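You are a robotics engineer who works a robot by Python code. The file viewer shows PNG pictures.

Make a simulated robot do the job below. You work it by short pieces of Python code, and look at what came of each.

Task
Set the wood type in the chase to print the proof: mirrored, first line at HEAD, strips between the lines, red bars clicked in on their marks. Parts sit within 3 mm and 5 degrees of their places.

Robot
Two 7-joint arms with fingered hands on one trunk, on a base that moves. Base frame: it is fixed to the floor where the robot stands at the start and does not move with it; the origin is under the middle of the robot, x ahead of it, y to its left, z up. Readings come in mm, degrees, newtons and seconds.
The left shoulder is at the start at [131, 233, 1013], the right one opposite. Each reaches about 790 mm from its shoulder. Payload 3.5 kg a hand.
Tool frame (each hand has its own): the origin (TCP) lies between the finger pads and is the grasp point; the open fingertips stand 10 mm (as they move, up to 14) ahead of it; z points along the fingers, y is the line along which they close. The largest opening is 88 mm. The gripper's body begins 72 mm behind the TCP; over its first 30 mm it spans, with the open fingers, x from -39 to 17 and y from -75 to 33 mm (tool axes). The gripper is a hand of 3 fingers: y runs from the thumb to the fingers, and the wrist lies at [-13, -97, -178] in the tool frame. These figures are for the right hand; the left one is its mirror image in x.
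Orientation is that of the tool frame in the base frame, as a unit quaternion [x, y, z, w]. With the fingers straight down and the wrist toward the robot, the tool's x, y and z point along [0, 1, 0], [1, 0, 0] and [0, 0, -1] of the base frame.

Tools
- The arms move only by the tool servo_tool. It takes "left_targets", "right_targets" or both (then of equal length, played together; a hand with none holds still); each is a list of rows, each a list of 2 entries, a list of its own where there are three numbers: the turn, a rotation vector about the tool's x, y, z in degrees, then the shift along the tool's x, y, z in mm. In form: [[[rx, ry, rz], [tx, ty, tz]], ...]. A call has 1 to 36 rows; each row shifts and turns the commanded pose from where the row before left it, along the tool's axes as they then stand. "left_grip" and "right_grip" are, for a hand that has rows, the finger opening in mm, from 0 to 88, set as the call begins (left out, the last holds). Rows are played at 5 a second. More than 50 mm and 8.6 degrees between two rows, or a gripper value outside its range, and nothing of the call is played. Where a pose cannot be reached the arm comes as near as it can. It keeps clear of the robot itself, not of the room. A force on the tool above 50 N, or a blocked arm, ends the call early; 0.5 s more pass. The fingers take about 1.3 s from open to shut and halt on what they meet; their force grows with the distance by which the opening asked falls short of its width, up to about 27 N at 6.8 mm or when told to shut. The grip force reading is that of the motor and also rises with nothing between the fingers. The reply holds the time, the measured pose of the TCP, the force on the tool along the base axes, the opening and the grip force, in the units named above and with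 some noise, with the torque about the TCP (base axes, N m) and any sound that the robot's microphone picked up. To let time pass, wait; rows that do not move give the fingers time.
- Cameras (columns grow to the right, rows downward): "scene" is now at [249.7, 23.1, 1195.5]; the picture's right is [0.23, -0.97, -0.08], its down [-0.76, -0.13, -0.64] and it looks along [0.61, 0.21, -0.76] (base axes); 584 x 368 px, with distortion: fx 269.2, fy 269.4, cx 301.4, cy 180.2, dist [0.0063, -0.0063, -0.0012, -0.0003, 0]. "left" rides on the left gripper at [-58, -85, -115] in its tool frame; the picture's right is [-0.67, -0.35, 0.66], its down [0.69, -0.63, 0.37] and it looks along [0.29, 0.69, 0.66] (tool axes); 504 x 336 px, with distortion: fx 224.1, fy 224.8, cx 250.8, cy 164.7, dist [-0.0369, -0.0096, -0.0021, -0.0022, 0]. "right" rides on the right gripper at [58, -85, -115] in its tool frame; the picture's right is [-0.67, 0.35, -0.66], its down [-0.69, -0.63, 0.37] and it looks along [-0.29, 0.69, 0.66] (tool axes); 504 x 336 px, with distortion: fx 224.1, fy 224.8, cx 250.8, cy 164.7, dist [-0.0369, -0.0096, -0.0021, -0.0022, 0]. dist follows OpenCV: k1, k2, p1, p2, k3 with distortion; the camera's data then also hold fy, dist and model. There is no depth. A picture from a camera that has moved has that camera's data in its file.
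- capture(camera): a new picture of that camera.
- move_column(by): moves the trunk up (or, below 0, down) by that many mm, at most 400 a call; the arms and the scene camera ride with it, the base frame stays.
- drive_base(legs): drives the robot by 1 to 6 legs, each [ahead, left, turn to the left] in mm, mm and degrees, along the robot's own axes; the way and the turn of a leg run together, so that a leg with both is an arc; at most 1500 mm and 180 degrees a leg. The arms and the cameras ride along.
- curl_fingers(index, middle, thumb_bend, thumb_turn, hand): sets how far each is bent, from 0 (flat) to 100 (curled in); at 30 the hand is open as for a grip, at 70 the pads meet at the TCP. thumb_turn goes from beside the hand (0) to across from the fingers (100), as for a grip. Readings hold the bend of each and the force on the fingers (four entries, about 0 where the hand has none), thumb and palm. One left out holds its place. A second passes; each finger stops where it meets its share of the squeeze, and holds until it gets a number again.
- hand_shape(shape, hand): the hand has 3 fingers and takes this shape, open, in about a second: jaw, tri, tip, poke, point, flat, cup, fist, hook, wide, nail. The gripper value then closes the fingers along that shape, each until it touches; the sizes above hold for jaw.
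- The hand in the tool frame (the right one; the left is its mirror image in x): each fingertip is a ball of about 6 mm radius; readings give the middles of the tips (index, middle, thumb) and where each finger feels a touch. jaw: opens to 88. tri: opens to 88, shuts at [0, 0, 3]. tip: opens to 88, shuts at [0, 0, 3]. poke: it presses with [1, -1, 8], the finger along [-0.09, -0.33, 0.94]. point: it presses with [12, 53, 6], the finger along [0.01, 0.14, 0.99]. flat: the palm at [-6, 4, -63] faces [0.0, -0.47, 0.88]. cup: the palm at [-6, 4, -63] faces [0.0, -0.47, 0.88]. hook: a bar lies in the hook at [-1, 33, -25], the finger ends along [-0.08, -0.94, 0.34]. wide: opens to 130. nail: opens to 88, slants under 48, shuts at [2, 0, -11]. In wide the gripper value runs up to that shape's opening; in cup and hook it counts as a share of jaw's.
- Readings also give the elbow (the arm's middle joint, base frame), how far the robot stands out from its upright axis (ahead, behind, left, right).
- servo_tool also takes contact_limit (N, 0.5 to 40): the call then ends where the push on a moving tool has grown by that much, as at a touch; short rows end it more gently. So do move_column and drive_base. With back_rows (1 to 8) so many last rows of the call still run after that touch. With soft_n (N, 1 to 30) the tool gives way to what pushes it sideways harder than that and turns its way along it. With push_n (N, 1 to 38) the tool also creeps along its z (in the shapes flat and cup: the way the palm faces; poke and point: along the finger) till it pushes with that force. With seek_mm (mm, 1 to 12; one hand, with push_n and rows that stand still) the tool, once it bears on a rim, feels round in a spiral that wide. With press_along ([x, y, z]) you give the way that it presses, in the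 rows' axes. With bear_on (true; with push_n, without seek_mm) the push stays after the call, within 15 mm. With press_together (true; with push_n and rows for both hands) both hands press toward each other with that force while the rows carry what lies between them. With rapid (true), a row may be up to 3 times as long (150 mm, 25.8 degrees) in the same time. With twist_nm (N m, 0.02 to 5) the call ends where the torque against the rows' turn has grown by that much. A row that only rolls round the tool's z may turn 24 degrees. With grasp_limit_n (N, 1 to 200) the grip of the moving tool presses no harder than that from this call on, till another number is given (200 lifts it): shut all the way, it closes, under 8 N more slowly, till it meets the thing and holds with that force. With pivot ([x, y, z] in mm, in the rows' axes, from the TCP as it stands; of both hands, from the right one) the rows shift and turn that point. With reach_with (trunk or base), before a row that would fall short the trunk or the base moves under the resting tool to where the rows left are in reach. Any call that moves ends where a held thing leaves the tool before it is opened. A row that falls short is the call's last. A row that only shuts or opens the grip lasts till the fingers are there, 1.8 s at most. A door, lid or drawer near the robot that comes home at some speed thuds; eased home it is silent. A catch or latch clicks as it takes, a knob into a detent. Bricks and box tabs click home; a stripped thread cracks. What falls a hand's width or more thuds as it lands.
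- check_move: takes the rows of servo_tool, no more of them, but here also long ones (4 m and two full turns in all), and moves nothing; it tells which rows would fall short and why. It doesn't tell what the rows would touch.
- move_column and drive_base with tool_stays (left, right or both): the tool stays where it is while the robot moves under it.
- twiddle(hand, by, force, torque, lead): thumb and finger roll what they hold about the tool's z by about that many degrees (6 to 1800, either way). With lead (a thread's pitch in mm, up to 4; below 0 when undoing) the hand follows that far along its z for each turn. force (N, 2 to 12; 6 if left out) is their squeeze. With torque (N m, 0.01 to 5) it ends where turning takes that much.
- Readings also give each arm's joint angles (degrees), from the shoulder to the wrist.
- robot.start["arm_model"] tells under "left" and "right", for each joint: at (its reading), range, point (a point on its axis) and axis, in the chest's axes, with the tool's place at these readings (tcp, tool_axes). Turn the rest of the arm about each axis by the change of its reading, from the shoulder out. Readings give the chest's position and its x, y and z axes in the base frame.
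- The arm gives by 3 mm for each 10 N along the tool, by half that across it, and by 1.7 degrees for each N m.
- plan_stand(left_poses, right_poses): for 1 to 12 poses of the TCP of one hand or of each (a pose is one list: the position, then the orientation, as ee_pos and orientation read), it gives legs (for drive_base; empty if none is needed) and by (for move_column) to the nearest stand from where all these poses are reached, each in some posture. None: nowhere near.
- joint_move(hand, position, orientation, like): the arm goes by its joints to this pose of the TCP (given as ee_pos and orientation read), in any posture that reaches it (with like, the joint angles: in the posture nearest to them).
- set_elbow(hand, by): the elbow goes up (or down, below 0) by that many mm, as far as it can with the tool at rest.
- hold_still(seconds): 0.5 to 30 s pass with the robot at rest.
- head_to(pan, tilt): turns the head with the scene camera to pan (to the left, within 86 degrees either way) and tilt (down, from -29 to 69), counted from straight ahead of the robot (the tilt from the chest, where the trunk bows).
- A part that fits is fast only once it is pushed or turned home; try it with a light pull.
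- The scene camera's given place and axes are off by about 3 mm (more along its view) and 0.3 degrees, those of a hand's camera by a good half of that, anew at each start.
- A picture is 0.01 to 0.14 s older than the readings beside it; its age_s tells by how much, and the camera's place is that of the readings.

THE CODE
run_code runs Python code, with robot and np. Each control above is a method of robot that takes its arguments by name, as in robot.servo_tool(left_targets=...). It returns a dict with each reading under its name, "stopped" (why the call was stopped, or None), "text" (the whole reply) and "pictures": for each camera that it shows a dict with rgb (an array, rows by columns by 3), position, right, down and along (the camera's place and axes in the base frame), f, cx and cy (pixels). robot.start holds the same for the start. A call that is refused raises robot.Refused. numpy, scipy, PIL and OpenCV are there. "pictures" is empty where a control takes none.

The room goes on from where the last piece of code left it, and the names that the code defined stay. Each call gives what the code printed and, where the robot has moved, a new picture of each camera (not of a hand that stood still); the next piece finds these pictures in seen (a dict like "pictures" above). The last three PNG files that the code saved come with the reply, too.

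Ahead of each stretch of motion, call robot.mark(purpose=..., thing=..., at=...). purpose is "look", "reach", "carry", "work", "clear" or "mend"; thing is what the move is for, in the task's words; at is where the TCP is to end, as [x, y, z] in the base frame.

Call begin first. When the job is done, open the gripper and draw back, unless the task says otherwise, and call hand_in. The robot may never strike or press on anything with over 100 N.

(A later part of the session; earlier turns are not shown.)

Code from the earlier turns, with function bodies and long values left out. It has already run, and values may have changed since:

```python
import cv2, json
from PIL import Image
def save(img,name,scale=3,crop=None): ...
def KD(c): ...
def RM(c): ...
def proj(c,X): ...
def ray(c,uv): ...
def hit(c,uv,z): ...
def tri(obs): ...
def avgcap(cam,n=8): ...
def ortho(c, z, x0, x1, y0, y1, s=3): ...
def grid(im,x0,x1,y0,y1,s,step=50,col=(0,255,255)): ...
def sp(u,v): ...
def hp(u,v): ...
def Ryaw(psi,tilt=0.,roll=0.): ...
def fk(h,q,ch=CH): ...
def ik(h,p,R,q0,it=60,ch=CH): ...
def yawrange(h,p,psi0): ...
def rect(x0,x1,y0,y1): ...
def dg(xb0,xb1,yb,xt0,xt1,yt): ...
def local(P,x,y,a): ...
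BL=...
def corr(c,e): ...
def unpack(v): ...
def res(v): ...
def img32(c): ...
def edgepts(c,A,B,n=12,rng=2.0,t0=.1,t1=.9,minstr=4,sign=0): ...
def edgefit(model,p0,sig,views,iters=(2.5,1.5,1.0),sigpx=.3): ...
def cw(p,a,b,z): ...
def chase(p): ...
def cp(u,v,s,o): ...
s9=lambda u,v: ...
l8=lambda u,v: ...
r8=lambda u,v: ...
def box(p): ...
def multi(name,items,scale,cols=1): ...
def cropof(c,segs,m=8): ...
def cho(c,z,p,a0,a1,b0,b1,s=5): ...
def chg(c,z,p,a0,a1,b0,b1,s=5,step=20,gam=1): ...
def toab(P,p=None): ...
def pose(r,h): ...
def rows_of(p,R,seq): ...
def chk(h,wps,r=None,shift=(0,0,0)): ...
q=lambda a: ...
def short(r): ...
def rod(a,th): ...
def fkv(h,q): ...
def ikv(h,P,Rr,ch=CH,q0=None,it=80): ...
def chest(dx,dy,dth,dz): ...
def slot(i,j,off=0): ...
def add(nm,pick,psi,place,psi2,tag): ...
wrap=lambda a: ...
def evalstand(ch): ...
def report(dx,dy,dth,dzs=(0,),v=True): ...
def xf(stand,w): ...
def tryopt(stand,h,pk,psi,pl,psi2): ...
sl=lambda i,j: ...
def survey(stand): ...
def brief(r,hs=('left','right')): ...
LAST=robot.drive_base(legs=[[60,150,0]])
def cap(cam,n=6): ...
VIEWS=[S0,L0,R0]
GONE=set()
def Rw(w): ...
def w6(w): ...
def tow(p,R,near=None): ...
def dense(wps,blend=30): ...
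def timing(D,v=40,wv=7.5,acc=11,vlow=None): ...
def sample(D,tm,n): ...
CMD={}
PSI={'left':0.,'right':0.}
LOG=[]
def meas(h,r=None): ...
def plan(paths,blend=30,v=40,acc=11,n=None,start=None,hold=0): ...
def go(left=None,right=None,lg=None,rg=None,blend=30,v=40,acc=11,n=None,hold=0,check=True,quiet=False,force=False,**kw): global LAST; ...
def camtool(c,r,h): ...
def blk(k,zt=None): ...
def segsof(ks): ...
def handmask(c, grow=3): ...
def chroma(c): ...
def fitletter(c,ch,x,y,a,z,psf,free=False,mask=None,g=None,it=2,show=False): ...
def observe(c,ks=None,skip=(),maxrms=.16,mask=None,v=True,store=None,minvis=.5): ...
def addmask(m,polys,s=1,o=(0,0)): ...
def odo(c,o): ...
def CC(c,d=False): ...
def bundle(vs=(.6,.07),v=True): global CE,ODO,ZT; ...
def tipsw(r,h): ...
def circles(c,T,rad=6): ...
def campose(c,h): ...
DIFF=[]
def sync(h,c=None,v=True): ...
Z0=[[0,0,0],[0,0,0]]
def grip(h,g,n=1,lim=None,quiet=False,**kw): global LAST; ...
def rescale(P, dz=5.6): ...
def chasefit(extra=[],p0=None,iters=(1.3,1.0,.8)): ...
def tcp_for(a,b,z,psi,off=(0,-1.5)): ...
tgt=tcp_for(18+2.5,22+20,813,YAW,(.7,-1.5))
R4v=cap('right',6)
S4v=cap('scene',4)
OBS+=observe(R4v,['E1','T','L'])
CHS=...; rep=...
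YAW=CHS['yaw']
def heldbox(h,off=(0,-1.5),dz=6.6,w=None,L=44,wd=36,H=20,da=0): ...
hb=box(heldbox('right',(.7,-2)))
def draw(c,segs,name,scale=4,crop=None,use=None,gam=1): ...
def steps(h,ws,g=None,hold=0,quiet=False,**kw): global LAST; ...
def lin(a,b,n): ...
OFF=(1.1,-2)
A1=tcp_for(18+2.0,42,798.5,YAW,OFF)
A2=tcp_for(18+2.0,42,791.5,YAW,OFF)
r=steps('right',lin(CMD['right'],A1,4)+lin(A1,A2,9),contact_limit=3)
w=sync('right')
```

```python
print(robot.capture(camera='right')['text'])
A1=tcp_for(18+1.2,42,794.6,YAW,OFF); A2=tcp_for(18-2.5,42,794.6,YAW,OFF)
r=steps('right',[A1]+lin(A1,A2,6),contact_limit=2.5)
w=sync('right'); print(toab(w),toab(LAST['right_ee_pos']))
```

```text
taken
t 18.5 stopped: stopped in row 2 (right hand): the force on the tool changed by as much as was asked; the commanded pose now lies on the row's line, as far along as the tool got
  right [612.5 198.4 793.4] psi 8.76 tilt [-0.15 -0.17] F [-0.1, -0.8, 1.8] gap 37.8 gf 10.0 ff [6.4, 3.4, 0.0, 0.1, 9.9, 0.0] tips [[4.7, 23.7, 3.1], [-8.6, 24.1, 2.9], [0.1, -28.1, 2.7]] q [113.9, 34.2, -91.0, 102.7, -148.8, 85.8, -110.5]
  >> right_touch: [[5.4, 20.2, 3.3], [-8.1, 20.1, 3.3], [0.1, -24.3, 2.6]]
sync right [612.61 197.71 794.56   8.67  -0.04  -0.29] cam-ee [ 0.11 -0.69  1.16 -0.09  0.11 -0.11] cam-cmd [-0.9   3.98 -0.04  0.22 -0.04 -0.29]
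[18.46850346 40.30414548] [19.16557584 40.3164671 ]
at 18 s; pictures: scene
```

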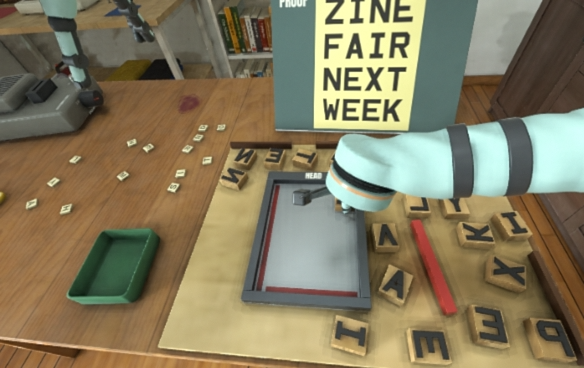

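```python
def go(left=None,right=None,lg=None,rg=None,blend=30,v=40,acc=11,n=None,hold=0,lead=0,check=True,quiet=False,force=False,**kw):
    global LAST
    paths={h:w for h,w in(('left',left),('right',right)) if w is not None}
    rows=plan(paths,blend,v,acc,n,hold=hold+lead)
    for k in rows:
        body=rows[k][:len(rows[k])-hold-lead]; rows[k]=[Z0]*lead+body+[Z0]*hold
    if check:
        t=robot.check_move(**rows)['text']
        if 'fall short' in t:
            print('CHECK:',t[:600])
            if not force: raise RuntimeError('not played')
    if lg is not None: kw['left_grip']=lg
    if rg is not None: kw['right_grip']=rg
    LAST=robot.servo_tool(**rows,**kw)
    for h,w in paths.items():
        PSI[h]=w[-1][3]; CMD[h]=w6(w[-1])
    LOG.append((dict(CMD),LAST))
    if not quiet:
        brief(LAST,list(paths)); print('   rows',len(rows[h+'_targets']))
    if LAST['stopped'] and 'contact_limit' not in kw:
        for h in paths: CMD[h]=meas(h)
        raise RuntimeError(LAST['stopped'])
    return LAST
def sync(h,c=None,v=True):
    c=c or robot.capture(camera=h)['pictures'][h]
    w=tow(*campose(c,h),near=PSI[h]); e=meas(h); DIFF.append((h,w-e)); m=(w+e)/2; m[3:]=w[3:]
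    if v: print('sync',h,m.round(2),'cam-ee',(w-e)[:3].round(2),'meas-cmd',(m-CMD[h]).round(2))
    CMD[h]=m; return m
def at(k,z,psi=None,off=(0,-1.5)):
    x,y,a=BL[k]; psi=a if psi is None else psi; R=Ryaw(psi); P=np.array([x,y,0])-R[:,0]*off[0]-R[:,1]*off[1]
    return (P[0],P[1],z,psi)
def up(h,z): w=CMD[h]; return (w[0],w[1],z,w[3])
DZ=6.; GZ=786.5
def setplaced(k,a,b): P=cw(CHS,a,b,0); BL[k]=[P[0],P[1],YAW]; GONE.add(k)
setplaced('Z',20,42.3)
robot.mark(purpose='clear',thing='wood type Z',at=list(up('right',835)[:3]))
grip('right',53,quiet=True)
robot.mark(purpose='reach',thing='wood type I',at=list(at('I1',GZ)[:3]))
r=go(right=[up('right',845),at('I1',845),at('I1',GZ)],blend=28)
w=sync('right')
```

```text
t 23.4 stopped: None
  right [607.  -73.7 785.7] psi 16.83 tilt [0.07 0.09] F [-0.3, 0.7, -0.3] gap 54.0 gf 0.0 ff [0.1, 0.0, 0.0, 0.0, 0.0, 0.1] tips [[5.2, 32.2, 4.5], [-10.0, 32.4, 4.2], [0.4, -33.5, 3.7]] q [98.7, 84.9, -90.4, 123.7, -138.6, 54.5, -132.6]
   rows 12
sync right [606.81 -74.05 785.5   16.78   0.2    0.11] cam-ee [-0.38 -0.71 -0.4 ] meas-cmd [-1.62  0.65 -1.   -0.29  0.2   0.11]
at 23 s; pictures: scene, right
```

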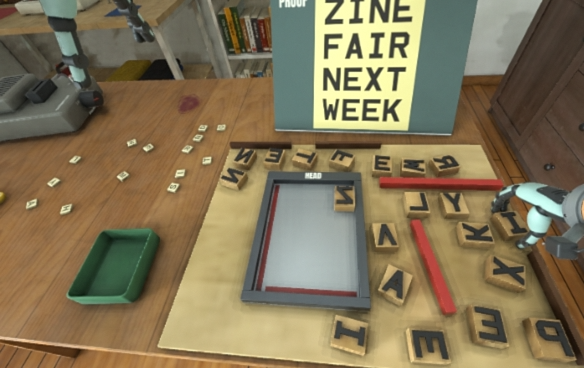

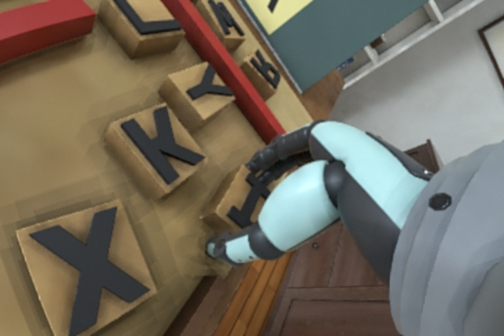

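```python
R5v=cap('right',5); S5v=cap('scene',4)
OBS+=observe(R5v,['X','K','Y','L','R']); VIEWS.append(R5v); bundle()
st_={}; observe(S5v,['Z'],store=st_); print({k:(toab(v).round(2),round(v[2]-YAW,1)) for k,v in st_.items()})
draw(CC(S5v),{},'s.png',10,(300,165,400,240))
draw(CC(R5v,1),segsof(['I1','X','K']),'r.png',4,(0,80,330,336))
```

```text
X:[0.1, -0.6, 0.1] 0.06 | K:[0.2, -0.7, -0.2] 0.09 | Y:[0.2, -0.6, -0.1] 0.07 | L:[0.5, -0.6, 0.0] 0.07 | R:[0.5, -0.7, 0.2] 0.10 | 
{'scene': [-2.5, -1.81, 2.15, 0.16, 0.13, 0.06], 'left': [1.09, -0.4, -1.89, -0.06, 0.16, 0.0], 'right': [-0.48, 1.19, -2.65, -0.02, 0.02, 0.0]} ZT 794.89 +-1.25 odo [-0.68 -0.32 -0.  ] xy sd [0.57 0.53] rms 0.27
view d [('r', [0.1, 0.14, -0.07, -0.0, -0.01, -0.02]), ('s', [-0.07, 0.0, -0.15, -0.0, 0.0, -0.01]), ('l', [0.34, -0.06, 0.17, 0.0, 0.02, 0.01]), ('r', [0.41, -0.06, -0.04, 0.03, 0.03, 0.03]), ('r', [-0.13, 0.07, -0.28, -0.02, 0.02, 0.01]), ('r', [-0.2, 0.32, 0.19, -0.02, -0.01, -0.0]), ('r', [-0.29, -0.2, -0.01, 0.01, -0.02, -0.01])]
Z:[1.6, -0.2, -1.2] 0.09 | 
{'Z': (array([19.61, 40.71]), np.float64(-1.2))}
at 23 s; pictures: s.png, r.png
```

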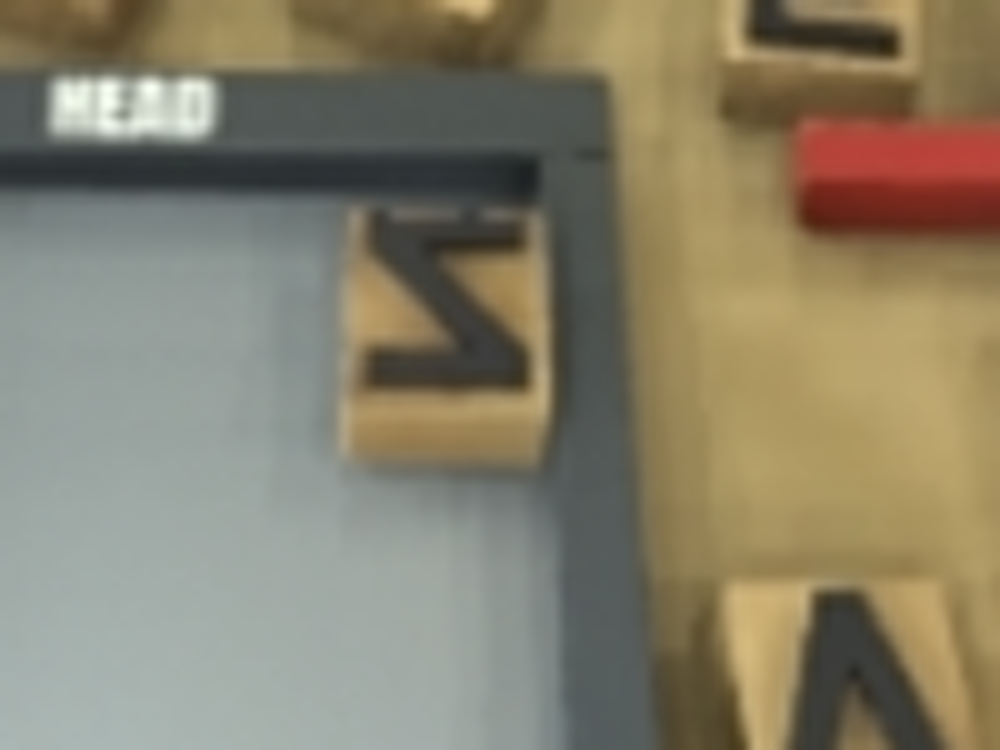

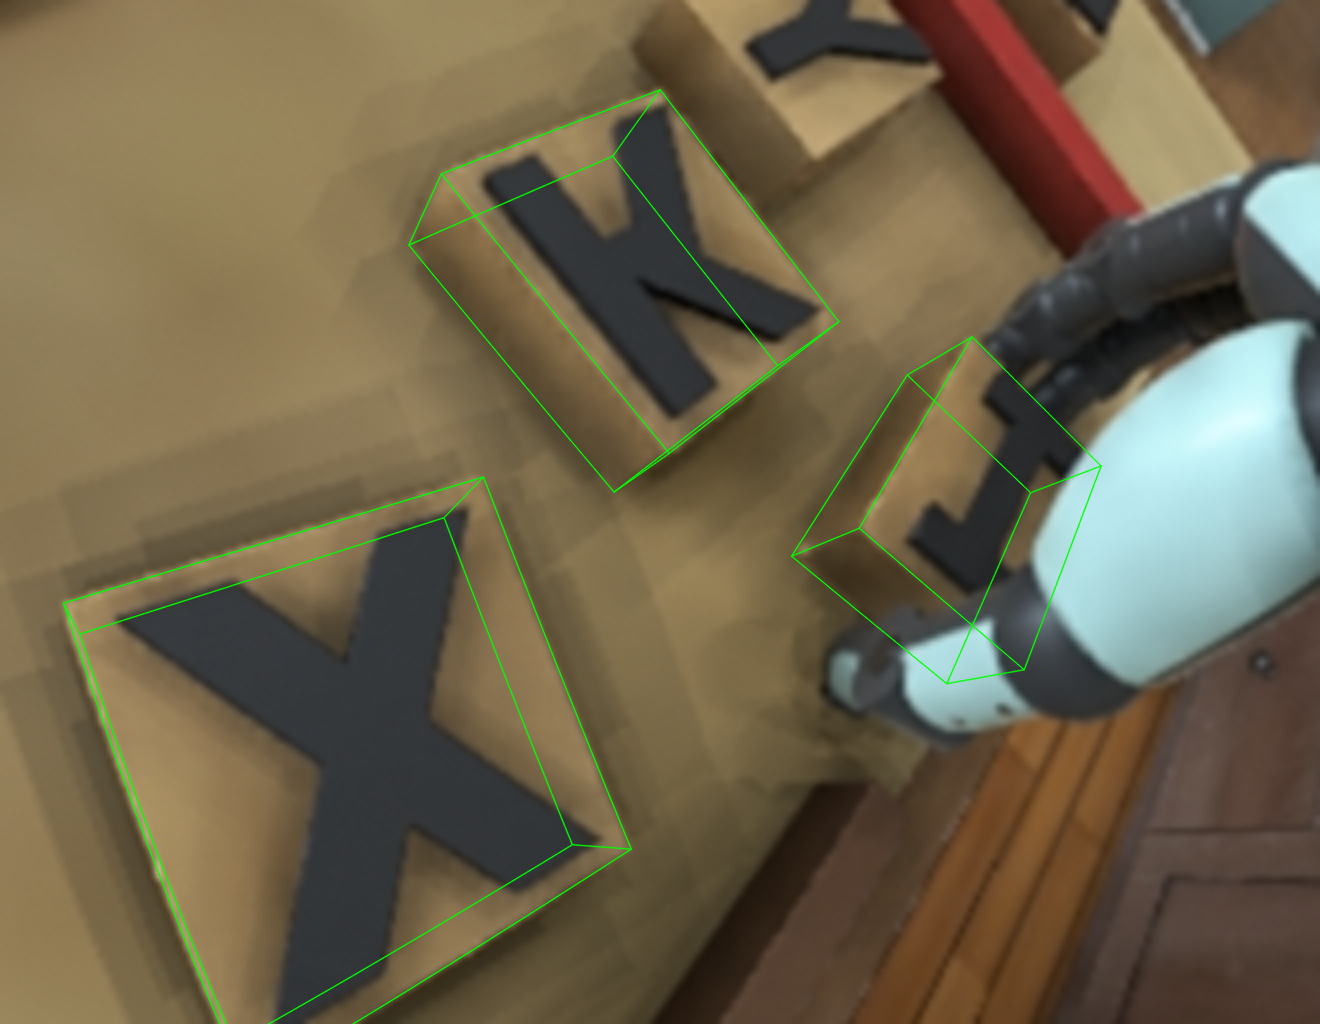

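```python
HELD={}; ZM=772.; ZB=778.
def take(h,k,lim=10):
    r=grip(h,0,lim=lim); w=CMD[h]; R=Rw(w); d=np.array([BL[k][0]-w[0],BL[k][1]-w[1],0])
    T=np.array(r[h+'_fingertips']); yc=((T[0,1]+T[1,1])/2+T[2,1])/2
    HELD[h]=dict(k=k,off=(float(d@R[:,0]),yc-.3),hz=w[2]-ZM); GONE.add(k)
    print('held',HELD[h],'was at y',round(d@R[:,1],1))
    assert 34<r[h+'_finger_gap']<44 and min(np.array(r[h+'_finger forces'])[[0,1,4]])>.3,'grip looks wrong'
def slotw(h,a,b,dz,psi=None): return tcp_for(a,b,ZB+HELD[h]['hz']+dz,YAW if psi is None else psi,HELD[h]['off'])
def carry(h,a,b,psi=None,other=None,og=None,via=[],zc=840,**kw):
    k=HELD[h]['k']; t=slotw(h,a,b,27,psi); robot.mark(purpose='carry',thing='wood type '+k[0],at=[float(t[0]),float(t[1]),float(t[2]-27)])
    P={h:[up(h,zc)]+via+[(t[0],t[1],zc,t[3]),t]}; o='left' if h=='right' else 'right'
    if other is not None: P[o]=other; kw[o[0]+'g']=og
    go(**P,blend=26,**kw); sync(h)
    if other is not None: sync(o)
def where(h):
    w=CMD[h]; R=Rw(w); o=HELD[h]['off']; ab=toab(w[:3]+R[:,0]*o[0]+R[:,1]*o[1]); print('block a,b',ab.round(2),'over bed',round(w[2]-HELD[h]['hz']-ZB,2),'yaw',round(wrap(2*(w[3]-YAW))/2,2)); return ab
def lower(h,a,b,psi=None,dz=-.8):
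    go(**{h:[slotw(h,a,b,22,psi),slotw(h,a,b,dz,psi)]},blend=3,v=12,acc=4,check=False); sync(h); return where(h)
take('right','I1')
carry('right',57.6,41); where('right')
```

```text
t 24.5 stopped: None
  right [607.  -73.6 785.6] psi 16.83 tilt [0.07 0.09] F [0.5, -0.7, 0.2] gap 39.5 gf 10.1 ff [3.7, 2.3, 0.0, 0.1, 5.9, 0.0] tips [[4.7, 25.9, 2.9], [-9.8, 25.4, 2.3], [0.1, -28.2, 2.0]] q [98.7, 84.9, -90.4, 123.7, -138.6, 54.5, -132.6]
  >> left_mean force: [0.16, -0.05, 0.26]
  >> right_mean force: [0.27, 0.08, 0.39]
  >> right_touch: [[4.8, 20.4, 3.5], [-10.0, 22.0, 2.9], [-0.8, -22.9, 2.5]]
held {'k': 'I1', 'off': (-1.268409402770548, np.float64(-1.5750000000000004)), 'hz': np.float64(13.499811180486859)} was at y -0.1
t 28.2 stopped: None
  right [606.6 237.8 817.3] psi 8.67 tilt [-0.15 -0.17] F [0.0, 1.0, 0.3] gap 37.4 gf 9.9 ff [5.8, 3.5, 0.0, 0.0, 9.3, 0.1] tips [[4.8, 23.9, 3.4], [-9.5, 24.1, 3.1], [0.0, -26.7, 2.0]] q [118.3, 28.3, -89.9, 97.7, -145.2, 87.9, -111.2]
  >> right_touch: [[4.8, 21.4, 3.9], [-9.8, 21.9, 4.0], [-0.7, -22.8, 2.8]]
   rows 13
sync right [606.78 238.13 817.33   8.67  -0.12  -0.28] cam-ee [0.36 0.66 0.06] meas-cmd [-0.77  0.33 -1.17  0.22 -0.12 -0.28]
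block a,b [58.03 41.7 ] over bed 25.83 yaw 0.22
at 28 s; pictures: scene, right
```

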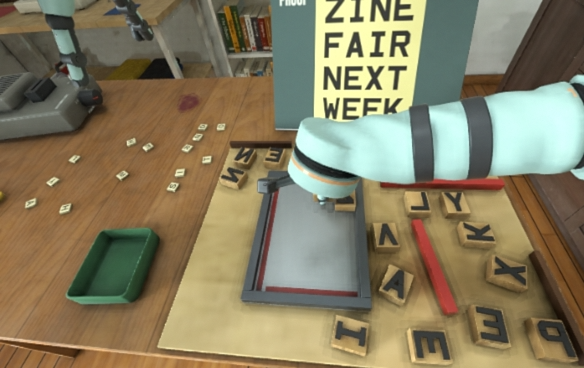

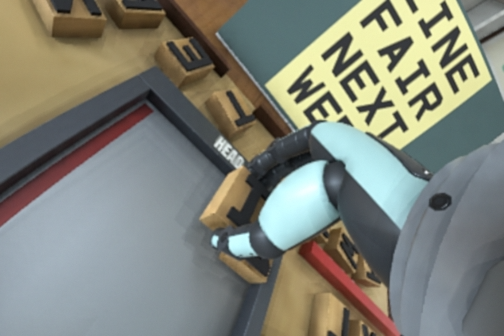

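```python
def inhand(h,show=True,name='r.png',upd=True):
    c=cap(h,4); w=tow(*campose(c,h),near=PSI[h]); cc=CC(c); H=HELD[h]
    p0=heldbox(h,H['off'],23-H['hz'],w=w); sd='p' if h=='right' else 'm'; t=(.62,.95) if h=='right' else (.05,.38)
    p,rep=edgefit(box,p0,dict(x=2,y=2,yaw=1.5,L=.01,w=.01,zt=.01,zb=.01),[(cc,[sd+'B',sd+'T',('sB',)+t,('sT',)+t])],iters=(2.5,1.5,1.2),sigpx=.6)
    d=np.array([p['x']-w[0],p['y']-w[1],0])@Rw(w); print('in hand: off',d[:2].round(2),'was',np.round(H['off'],2),'yaw',round(p['yaw']-w[3],2),rep)
    if show: draw(cc,box(p),name,6,(170,140,300,300) if h=='right' else (204,140,334,300),gam=.7)
    if upd and np.abs(d[:2]-H['off']).max()<2.5: H['off']=tuple((d[:2]+H['off'])/2)
    return c
c=inhand('right')
```

```text
in hand: off [-2.17 -0.49] was [-1.27 -1.58] yaw -0.02 ['0:pB n8 -0.26/0.06', '0:pT n8 +0.20/0.09', '0:sB n2 -0.42/0.65', '0:sT n3 +0.33/0.44']
at 28 s; pictures: r.png
```

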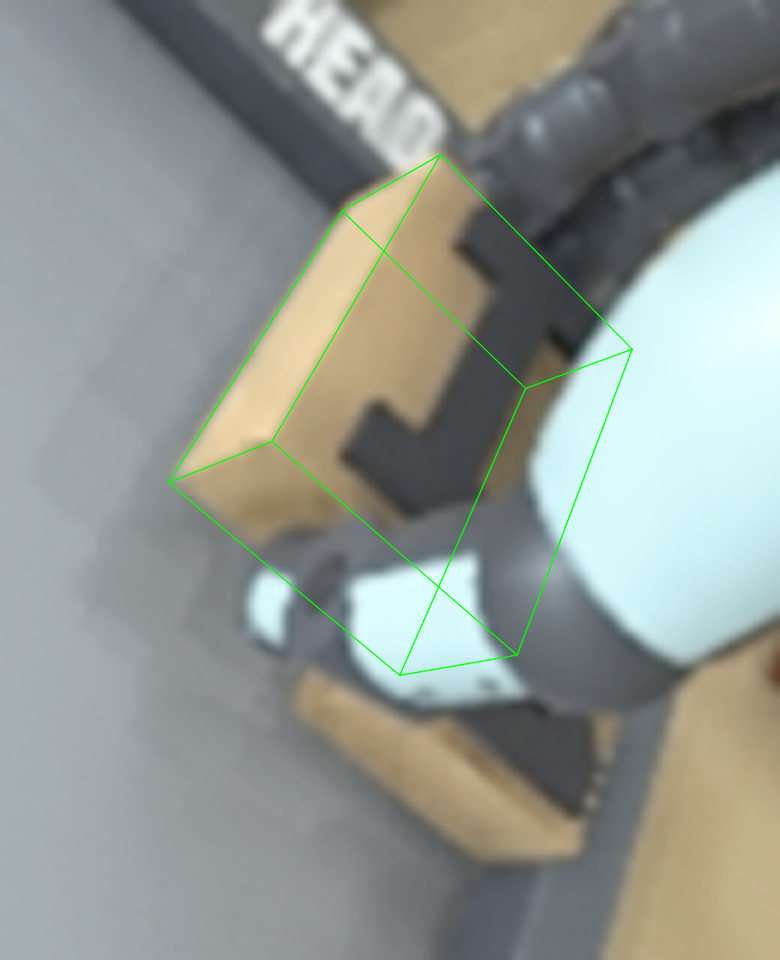

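```python
ab=lower('right',57.6,41)
assert abs(LAST['right_ft_force'][2])<7 and CMD['right'][2]-HELD['right']['hz']-ZB<2
setplaced('I1',*ab)
robot.mark(purpose='clear',thing='wood type I',at=[560,-120,880])
grip('right',53,quiet=True)
sync('left')
robot.mark(purpose='reach',thing='wood type N',at=[float(v) for v in at('N1',GZ)[:3]])
r=go(right=[up('right',850),(560,-120,880,-10)],left=[at('N1',850,79.6),at('N1',GZ+1,79.6)],lg=54,blend=35)
sync('left'); sync('right')
```

```text
t 29.3 stopped: None
  right [606.9 239.3 793.3] psi 8.76 tilt [-0.35  0.3 ] F [-0.4, -0.1, 1.5] gap 37.4 gf 10.5 ff [5.8, 5.5, 0.1, 0.1, 9.4, 0.0] tips [[4.8, 23.9, 3.4], [-9.5, 24.1, 3.1], [0.0, -26.7, 2.0]] q [115.8, 27.3, -91.3, 97.1, -147.6, 86.0, -109.0]
  >> right_touch: [[4.7, 20.3, 3.6], [-9.8, 20.9, 4.2], [0.0, -22.8, 2.6]]
   rows 4
sync right [607.11 237.97 793.25   8.73  -0.24   0.15] cam-ee [ 0.41 -2.65 -0.1 ] meas-cmd [ 0.16 -0.2   2.55  0.28 -0.24  0.15]
block a,b [57.38 40.86] over bed 1.75 yaw 0.28
sync left [ 539.67  440.54 1081.6    -0.04    0.15   -0.08] cam-ee [-1.26 -1.32 -1.8 ] meas-cmd [-0.63 -0.76  0.3  -0.04  0.15 -0.08]
t 35.0 stopped: None
  left [628.9 433.1 789.5] psi 79.56 tilt [0. 0.] F [-0.4, -0.2, 0.6] gap 55.3 gf 0.1 ff [0.1, 0.1, 0.0, 0.0, 0.0, 0.1] tips [[-5.5, 33.5, 4.0], [8.8, 33.0, 3.3], [-0.3, -34.5, 3.0]] q [131.4, 56.3, -130.8, 102.8, 115.1, -91.8, 172.8]
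  right [ 558.7 -120.1  876.6] psi -10.14 tilt [0.28 0.38] F [0.4, 0.6, 0.4] gap 55.0 gf 0.0 ff [0.0, 0.0, 0.0, 0.1, 0.0, 0.0] tips [[4.2, 33.2, 3.6], [-9.4, 32.8, 4.0], [0.3, -32.9, 2.8]] q [110.1, 96.7, -86.9, 136.5, -139.4, 83.1, -121.4]
   rows 15
sync left [628.74 432.47 789.42  79.51   0.14  -0.25] cam-ee [-0.31 -1.26 -0.16] meas-cmd [ 1.14  0.93  1.92 -0.09  0.14 -0.25]
sync right [ 558.64 -119.85  876.82  -10.23    0.21    0.35] cam-ee [-0.12  0.49  0.43] meas-cmd [-1.36  0.15 -3.18 -0.23  0.21  0.35]
at 35 s; pictures: scene, right, left
```

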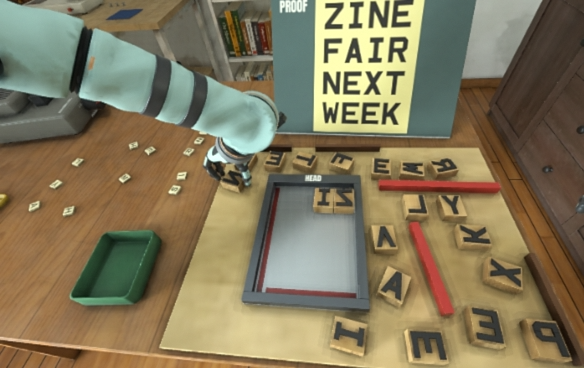

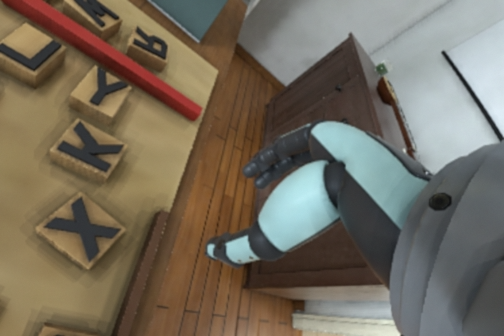

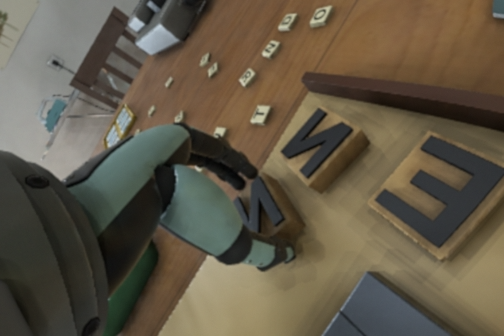

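```python
L6v=cap('left',8); S6v=cap('scene',4); R6v=cap('right',5)
print(LAST['trunk travel left (down, up)'],LAST['chest position'],S6v['position'])
OBS+=observe(L6v,['N2','E1']); VIEWS.append(L6v)
OBS+=observe(R6v,['X','K','Y','L','R']); VIEWS.append(R6v)
OBS+=observe(S6v,['T','F','E2','W','R','K','X','A','V','L','Y','I2']); VIEWS.append(S6v); bundle()
def inchase(c,ks,**kw):
    s={}; observe(c,ks,store=s,v=False,**kw)
    for k,v in s.items(): BL[k]=list(v)
    print({k:(toab(v).round(1).tolist(),round(float(wrap(v[2]-YAW)),1)) for k,v in s.items()},'not fitted:',[k for k in ks if k not in s]); return s
inchase(S6v,['Z','I1'])
T=tipsw(LAST,'left')
draw(CC(L6v,1),{**segsof(['N1','N2','E1']),**circles(CC(L6v),T,5)},'l.png',5,(200,70,504,300),gam=.7)
```

```text
[-101.0, 353.0] [130.5, 150.3, 1014.6] [ 306.8  171.9 1203. ]
N2:[-1.5, -0.5, 0.6] 0.11 | E1:[-1.4, -0.4, -0.5] 0.12 | 
X:[0.8, 0.2, 0.0] 0.07 | K:[0.7, 0.1, -0.1] 0.08 | Y:[0.6, -0.1, -0.0] 0.07 | L:[0.9, -0.1, 0.2] 0.06 | R:[0.7, 0.1, 0.4] 0.09 | 
T:[0.0, 0.3, 0.8] 0.05 | F:[0.3, 0.3, 0.2] 0.06 | E2:[-0.1, 0.4, -0.1] 0.07 | W:[0.2, 0.2, -0.3] 0.07 | R:[0.2, 0.5, 0.7] 0.09 | K:[0.2, 0.5, -0.4] 0.06 | X:[0.2, 0.6, -0.2] 0.06 | A:[0.4, 0.4, -0.3] 0.08 | V:[0.1, 0.3, 0.5] 0.11 | L:[0.2, 0.5, -0.2] 0.04 | Y:[-0.2, 0.2, 0.2] 0.06 | I2:[0.4, 0.3, -0.1] 0.09 | 
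{'scene': [-1.99, -1.72, 2.09, 0.15, 0.12, 0.03], 'left': [1.58, -0.87, -2.03, -0.08, 0.17, -0.01], 'right': [-0.29, 1.44, -2.63, 0.0, 0.01, -0.03]} ZT 795.08 +-1.20 odo [-0.43 -0.2   0.01] xy sd [0.47 0.44] rms 0.27
view d [('r', [0.36, -0.08, 0.15, 0.03, 0.03, 0.03]), ('r', [-0.1, -0.07, -0.19, -0.01, 0.02, 0.01]), ('r', [-0.16, 0.39, 0.14, -0.02, -0.0, -0.0]), ('r', [-0.27, -0.36, 0.01, 0.02, -0.01, -0.01]), ('l', [0.06, -0.31, -0.04, 0.01, 0.0, -0.0]), ('r', [-0.01, 0.25, -0.37, 0.0, -0.02, -0.02]), ('s', [0.05, 0.05, -0.23, -0.01, 0.01, -0.01])]
{'Z': ([19.2, 40.8], -1.0), 'I1': ([56.4, 40.5], -2.2)} not fitted: []
at 35 s; pictures: l.png
```

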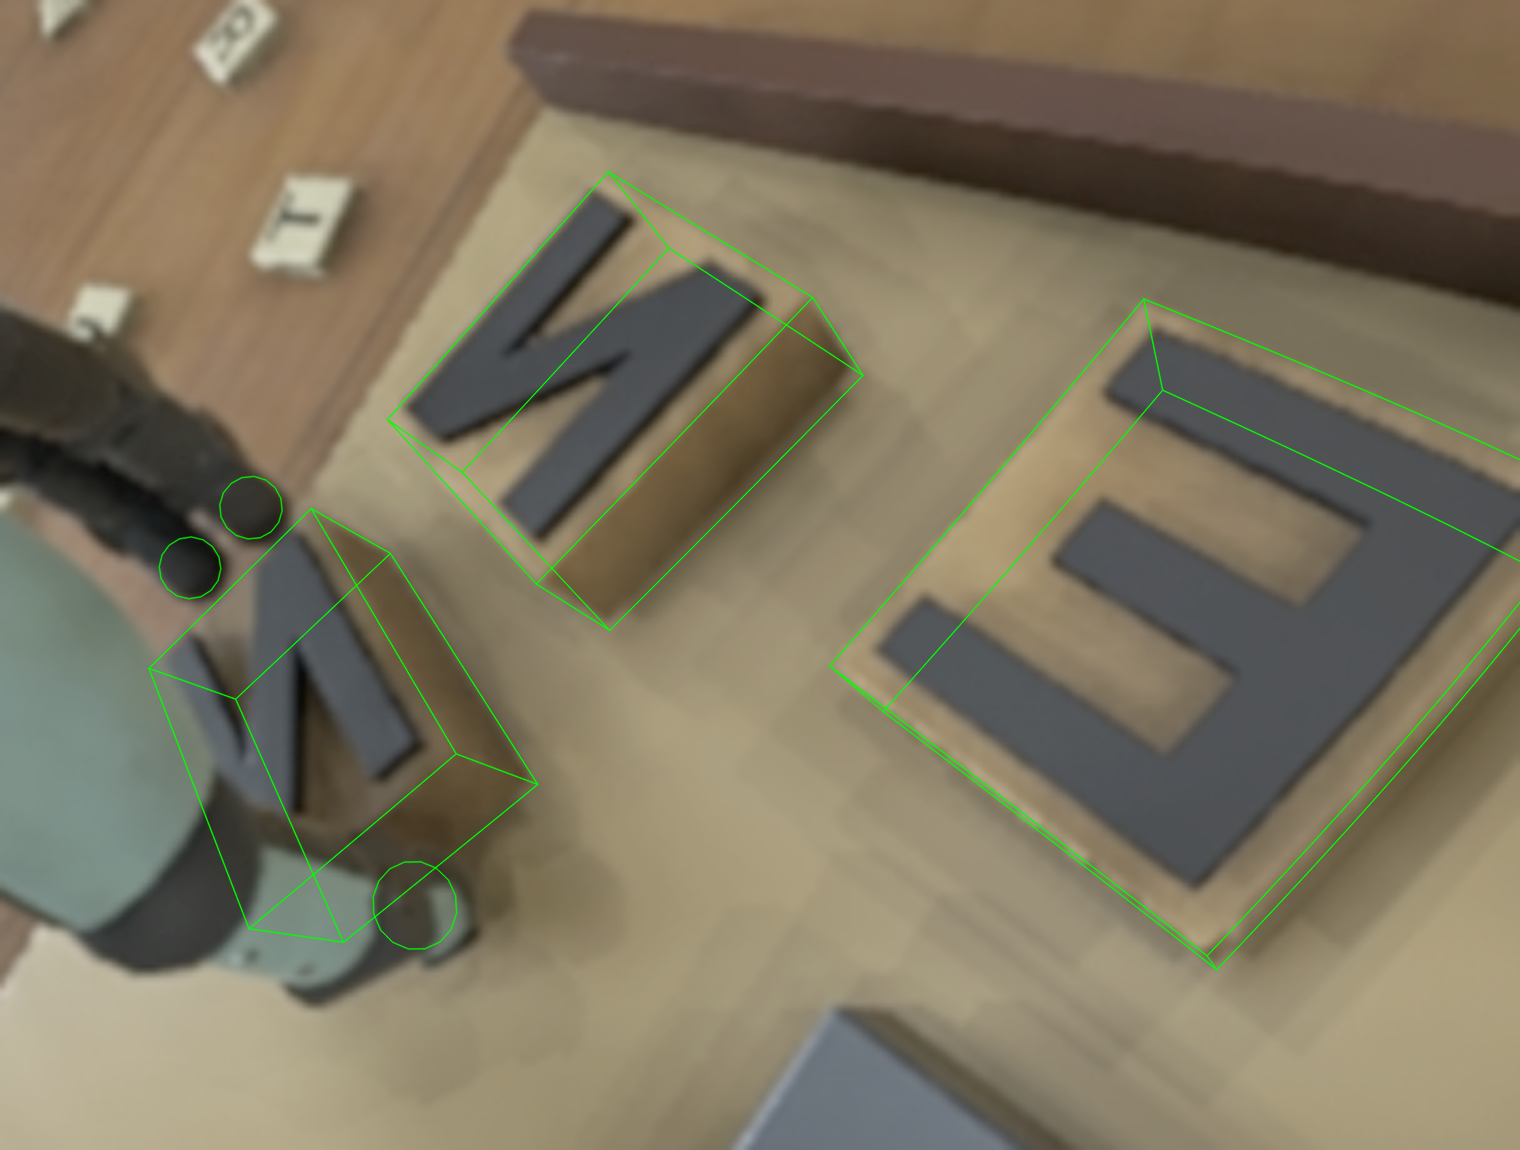

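```python
take('left','N1')
carry('left',95,41); c=inhand('left',name='l.png'); where('left')
```

```text
t 36.5 stopped: None
  left [628.6 433.1 789.5] psi 79.56 tilt [0. 0.] F [-0.7, -0.7, -0.4] gap 37.5 gf 10.2 ff [6.3, 3.4, 0.0, 0.1, 9.7, 0.1] tips [[-4.9, 25.0, 3.7], [9.2, 25.1, 3.0], [-0.5, -26.6, 2.2]] q [131.4, 56.3, -130.8, 102.8, 115.1, -91.8, 172.7]
  >> left_mean force: [0.09, 0.02, -0.11]
  >> left_touch: [[-4.6, 20.8, 3.2], [9.0, 21.3, 3.3], [-0.4, -23.1, 2.9]]
  >> right_mean force: [-0.12, -0.02, -0.12]
held {'k': 'N1', 'off': (1.21839999770261, np.float64(-1.0750000000000004)), 'hz': np.float64(17.422148364574923)} was at y -3.3
t 39.7 stopped: None
  left [601.6 271.7 821.2] psi 8.51 tilt [-0.02  0.32] F [-0.5, 0.0, -0.3] gap 37.5 gf 10.3 ff [6.5, 3.4, 0.0, 0.0, 10.1, 0.1] tips [[-5.6, 22.8, 2.9], [9.1, 23.4, 2.5], [-0.4, -28.3, 3.1]] q [129.1, 58.4, -112.9, 122.9, 82.0, -77.4, 132.3]
  >> left_touch: [[-5.7, 20.0, 2.5], [8.5, 20.1, 2.7], [0.0, -24.9, 2.6]]
   rows 14
sync left [601.13 271.84 820.98   8.54   0.19   0.43] cam-ee [-0.94  0.29 -0.44] meas-cmd [-0.79 -0.42 -1.44  0.09  0.19  0.43]
in hand: off [ 1.13 -1.21] was [ 1.22 -1.08] yaw 0.09 ['0:mB n8 +0.01/0.13', '0:mT n7 +0.02/0.17', '0:sB n3 -0.35/0.13', '0:sT n2 +0.59/0.17']
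block a,b [94.65 41.91] over bed 25.56 yaw 0.09
at 40 s; pictures: scene, left, l.png
```

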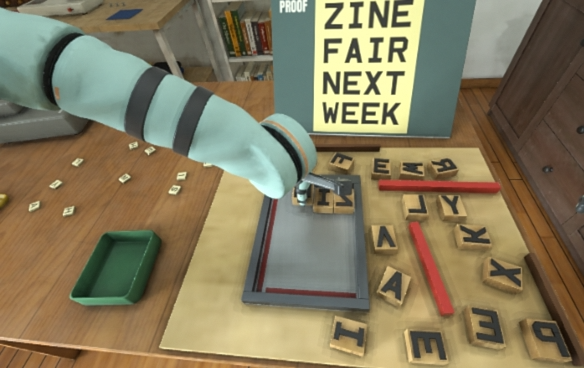

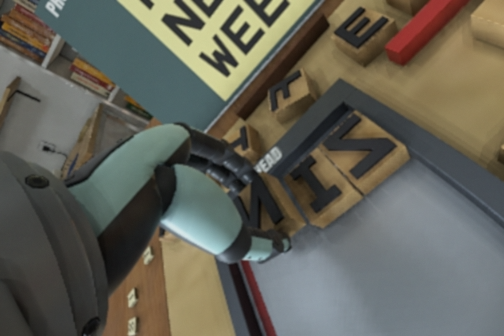

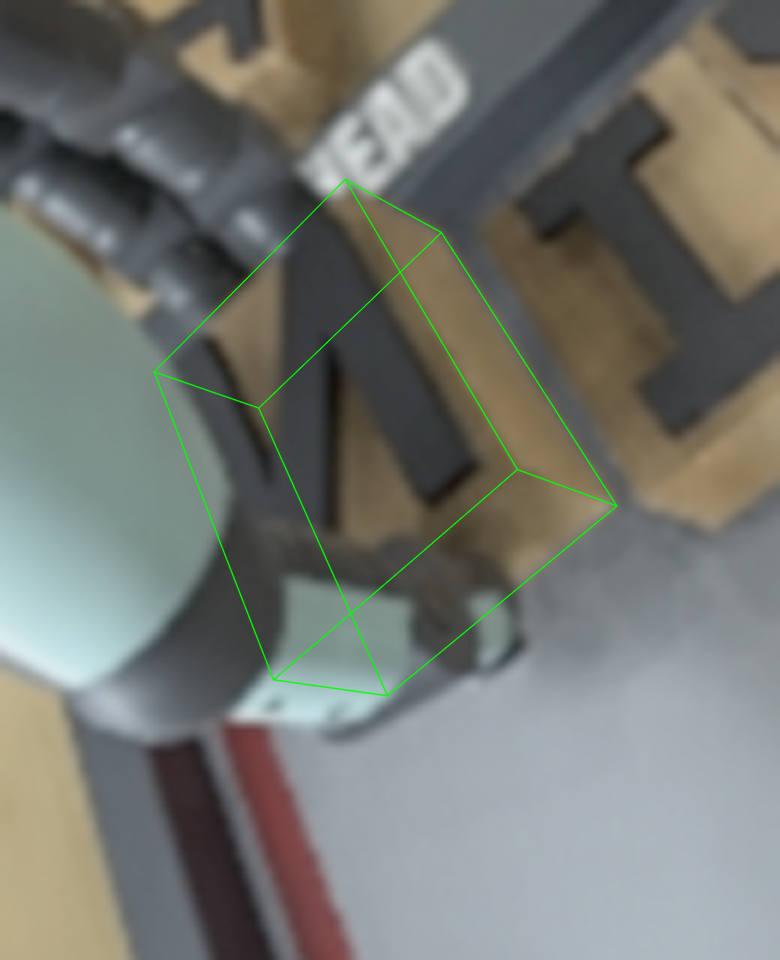

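```python
inchase(c,['Z','I1'])
ab=lower('left',95,41)
assert abs(LAST['left_ft_force'][2])<7 and CMD['left'][2]-HELD['left']['hz']-ZB<2.5
setplaced('N1',*ab)
def release(h,g=52,to=None):
    k=HELD[h]['k']; robot.mark(purpose='clear',thing=NAME(k),at=[float(v) for v in (to or up(h,835))[:3]]); grip(h,g,quiet=True)
NAME=lambda k:{'S1':'strip','S2':'strip','S3':'strip','LB':'long red bar','SB':'short red bar'}.get(k,'wood type '+k[0])
def mk(p,k,w): robot.mark(purpose=p,thing=NAME(k) if len(k)<3 else k,at=[round(float(v),1) for v in w[:3]])
release('left',51)
t=at('E1',GZ,off=(0,-1.5)); mk('reach','E1',t)
go(left=[up('left',838),at('E1',838),t],blend=22); sync('left')
```

```text
{'Z': ([20.0, 42.2], -0.7), 'I1': ([57.5, 41.9], -1.5)} not fitted: []
t 41.5 stopped: None
  left [602.8 271.1 796.7] psi 8.51 tilt [ 0.01 -0.16] F [-0.4, -0.3, 1.9] gap 37.5 gf 10.7 ff [6.5, 3.4, 0.0, 0.1, 10.5, 0.0] tips [[-5.6, 22.8, 2.9], [9.1, 23.4, 2.5], [-0.4, -28.3, 3.1]] q [125.3, 57.0, -113.3, 122.0, 77.4, -76.6, 134.5]
  >> left_touch: [[-6.0, 20.3, 3.6], [9.5, 20.0, 2.9], [0.3, -23.8, 3.6]]
   rows 4
sync left [603.17 271.06 796.48   8.57   0.06  -0.04] cam-ee [ 0.73 -0.08 -0.43] meas-cmd [ 1.18 -1.26  1.86  0.12  0.06 -0.04]
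block a,b [93.58 40.02] over bed 1.06 yaw 0.12
t 45.8 stopped: None
  left [697.8 361.  785.9] psi -0.65 tilt [-0.16 -0.16] F [0.8, -0.5, 0.4] gap 52.1 gf 0.1 ff [0.0, 0.0, 0.0, 0.0, 0.0, 0.1] tips [[-5.3, 31.2, 3.1], [9.4, 32.3, 3.2], [0.1, -33.1, 2.5]] q [114.6, 67.9, -108.9, 103.4, 73.4, -53.7, 93.0]
   rows 9
sync left [696.91 360.55 785.99  -0.58  -0.07  -0.12] cam-ee [-1.78 -0.9   0.19] meas-cmd [-0.94 -0.55 -0.51 -0.19 -0.07 -0.12]
at 46 s; pictures: scene, left
```

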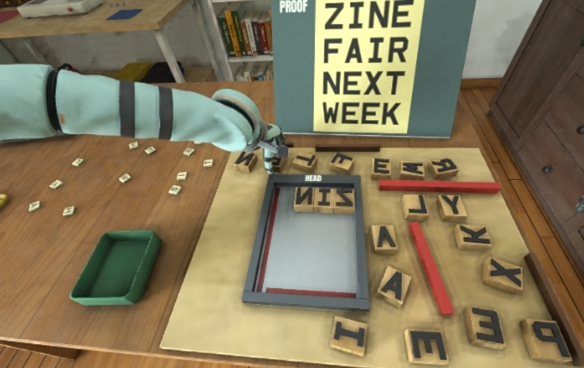

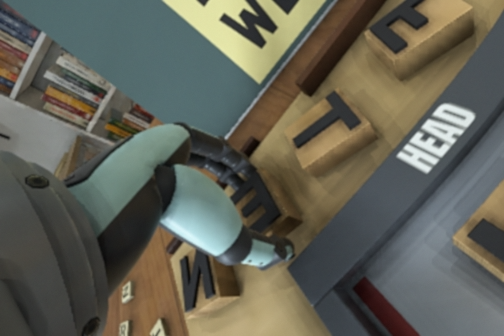

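```python
Sv=cap('scene',4); Lv=cap('left',6)
OBS+=observe(Lv,['T','F','N2']); VIEWS.append(Lv)
inchase(Sv,['Z','I1','N1'])
take('left','E1')
a=toab(BL['N1'])[0]+36+3.3
carry('left',a,41); c=inhand('left',name='l.png'); where('left'); inchase(c,['Z','I1','N1'])
```

```text
T:[-1.6, -0.5, 0.3] 0.06 | F:[-2.2, -0.0, 0.2] 0.07 | N2:[-1.3, -0.6, 1.0] 0.29 BAD | 
{'Z': ([19.1, 40.9], -0.9), 'I1': ([55.9, 40.4], -1.1), 'N1': ([93.5, 39.2], -0.3)} not fitted: []
t 47.1 stopped: None
  left [696.4 362.1 785.9] psi -0.49 tilt [-0.16 -0.16] F [-0.4, -0.1, 0.8] gap 38.0 gf 9.9 ff [6.2, 3.5, 0.0, 0.1, 9.6, 0.1] tips [[-4.3, 23.9, 3.8], [8.9, 24.9, 4.0], [0.0, -27.2, 3.7]] q [114.6, 68.0, -109.0, 103.3, 73.4, -53.6, 92.9]
  >> left_mean force: [0.11, -0.11, 0.2]
  >> left_touch: [[-5.3, 21.7, 3.6], [8.7, 21.0, 2.4], [1.1, -22.8, 3.6]]
  >> right_mean force: [0.07, 0.08, 0.04]
held {'k': 'E1', 'off': (0.5565931579066484, np.float64(-1.7000000000000004)), 'hz': np.float64(13.992511350219957)} was at y -0.6
t 49.2 stopped: None
  left [597.4 311.2 817.9] psi 8.28 tilt [0.15 0.17] F [-0.5, 0.6, -0.9] gap 37.8 gf 10.4 ff [6.6, 3.4, 0.0, 0.0, 10.1, 0.0] tips [[-4.4, 24.1, 2.7], [8.9, 24.9, 4.0], [0.0, -27.2, 3.7]] q [127.7, 66.7, -114.1, 126.7, 78.0, -75.5, 128.1]
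  >> left_touch: [[-4.7, 20.7, 2.9], [9.0, 21.2, 3.8], [0.2, -23.2, 4.0]]
   rows 8
sync left [596.51 311.73 817.89   8.35   0.26   0.25] cam-ee [-1.78  1.06 -0.03] meas-cmd [-0.39  1.37 -1.11 -0.1   0.26  0.25]
in hand: off [-0.46 -0.51] was [ 0.56 -1.7 ] yaw -0.19 ['0:mB n8 +0.14/0.18', '0:mT n9 -0.08/0.19', '0:sB n3 -0.15/0.12', '0:sT n3 +0.56/0.80']
block a,b [133.66  40.59] over bed 25.89 yaw -0.1
{'Z': ([20.7, 43.3], -0.9), 'I1': ([57.2, 43.0], -1.0), 'N1': ([94.8, 41.4], 0.4)} not fitted: []
at 49 s; pictures: scene, left, l.png
```

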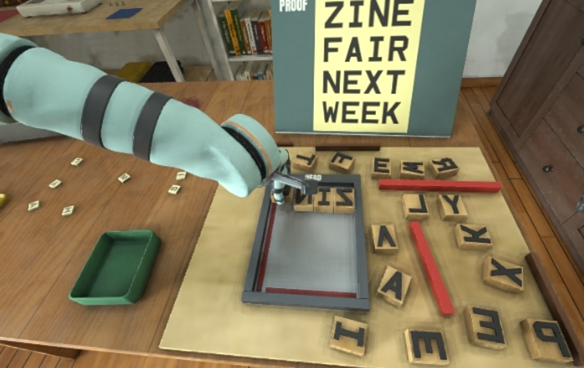

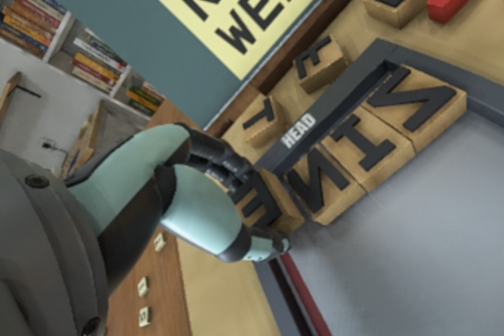

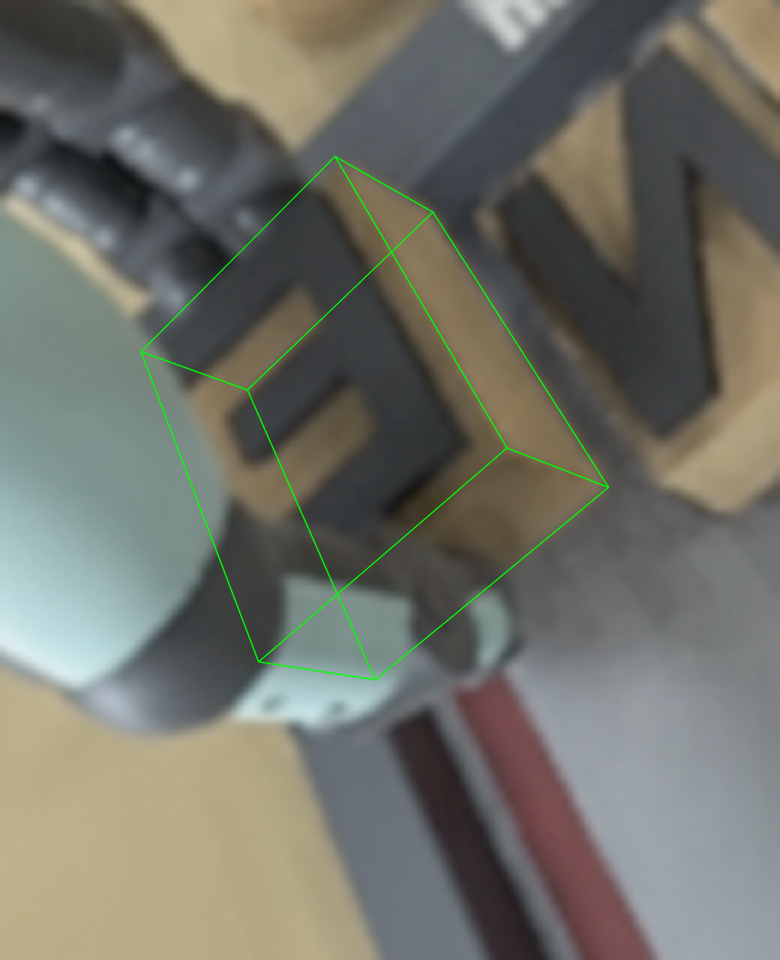

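```python
bundle(); ZB=779.; DZ=7.
lower('left',133.3,41,dz=-.3)
def closeup(h,b,a_end=126,psi=None,dz=None):
    a0=where(h)[0]; dz=CMD[h][2]-HELD[h]['hz']-ZB if dz is None else dz
    A1=slotw(h,a_end+1.5,b,dz,psi); A2=slotw(h,a_end-3.5,b,dz,psi)
    mk('work',HELD[h]['k'],slotw(h,a_end,b,dz,psi))
    steps(h,lin(CMD[h],A1,max(1,int(np.ceil((a0-a_end-1.5)/2))))+lin(A1,A2,6),contact_limit=3)
    sync(h); return where(h)
ab=closeup('left',41)
c=cap('left',5); inchase(c,['Z','I1','N1']); draw(CC(c),{},'l.png',5,(220,30,490,290),gam=.8)
```

```text
{'scene': [-2.1, -1.58, 2.05, 0.13, 0.11, 0.02], 'left': [1.07, -0.85, -1.66, -0.12, 0.22, -0.02], 'right': [-0.46, 1.6, -2.62, 0.01, -0.01, -0.05]} ZT 794.80 +-1.15 odo [-0.56 -0.31  0.01] xy sd [0.44 0.42] rms 0.27
view d [('r', [0.0, -0.02, -0.11, -0.01, 0.02, 0.01]), ('r', [-0.28, 0.39, 0.07, -0.02, -0.01, -0.0]), ('r', [-0.35, -0.36, -0.0, 0.02, -0.02, -0.01]), ('l', [0.26, -0.16, -0.11, 0.01, 0.01, 0.0]), ('r', [0.0, 0.3, -0.36, -0.0, -0.02, -0.02]), ('s', [0.05, 0.07, -0.25, -0.01, 0.01, -0.01]), ('l', [-0.55, -0.29, 0.3, -0.0, -0.02, -0.03])]
t 50.2 stopped: None
  left [597.5 311.  793.2] psi 8.76 tilt [-0.46 -0.36] F [0.4, 0.5, 0.5] gap 37.8 gf 9.5 ff [6.6, 3.6, 0.1, 0.0, 10.2, 0.1] tips [[-4.4, 24.1, 2.7], [8.9, 24.9, 4.0], [0.0, -27.2, 3.7]] q [123.7, 64.8, -114.5, 126.4, 72.7, -75.7, 132.3]
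  >> left_touch: [[-5.3, 20.5, 3.3], [8.4, 20.7, 3.1], [-0.7, -23.3, 3.4]]
   rows 4
sync left [596.31 310.29 792.88   8.86  -0.43  -0.28] cam-ee [-2.38 -1.42 -0.64] meas-cmd [ 0.16 -1.02  0.19  0.41 -0.43 -0.28]
block a,b [132.26  40.99] over bed -0.11 yaw 0.41
block a,b [132.26  40.99] over bed -0.11 yaw 0.41
t 52.3 stopped: stopped in row 8 (left hand): the force on the tool changed by as much as was asked; the commanded pose now lies on the row's line, as far along as the tool got
  left [597.7 303.3 793.5] psi 8.60 tilt [ 0.19 -0.31] F [-0.3, 1.9, -0.4] gap 37.7 gf 9.7 ff [6.6, 3.8, 0.0, 0.0, 10.3, 0.0] tips [[-4.4, 24.1, 2.7], [10.1, 24.2, 3.0], [0.0, -27.2, 3.7]] q [123.9, 63.7, -114.0, 125.4, 74.1, -75.5, 131.7]
  >> left_touch: [[-5.8, 19.9, 3.9], [10.1, 20.8, 3.6], [0.6, -23.9, 3.3]]
sync left [597.29 303.47 793.9    8.6    0.18  -0.13] cam-ee [-0.83  0.34  0.79] meas-cmd [-0.45  2.84  1.02  0.15  0.18 -0.13]
block a,b [125.38  41.03] over bed 0.9 yaw 0.15
{'Z': ([17.8, 42.5], -0.5), 'I1': ([53.7, 42.2], -0.1), 'N1': ([89.9, 41.0], -0.1)} not fitted: []
at 52 s; pictures: scene, left, l.png
```

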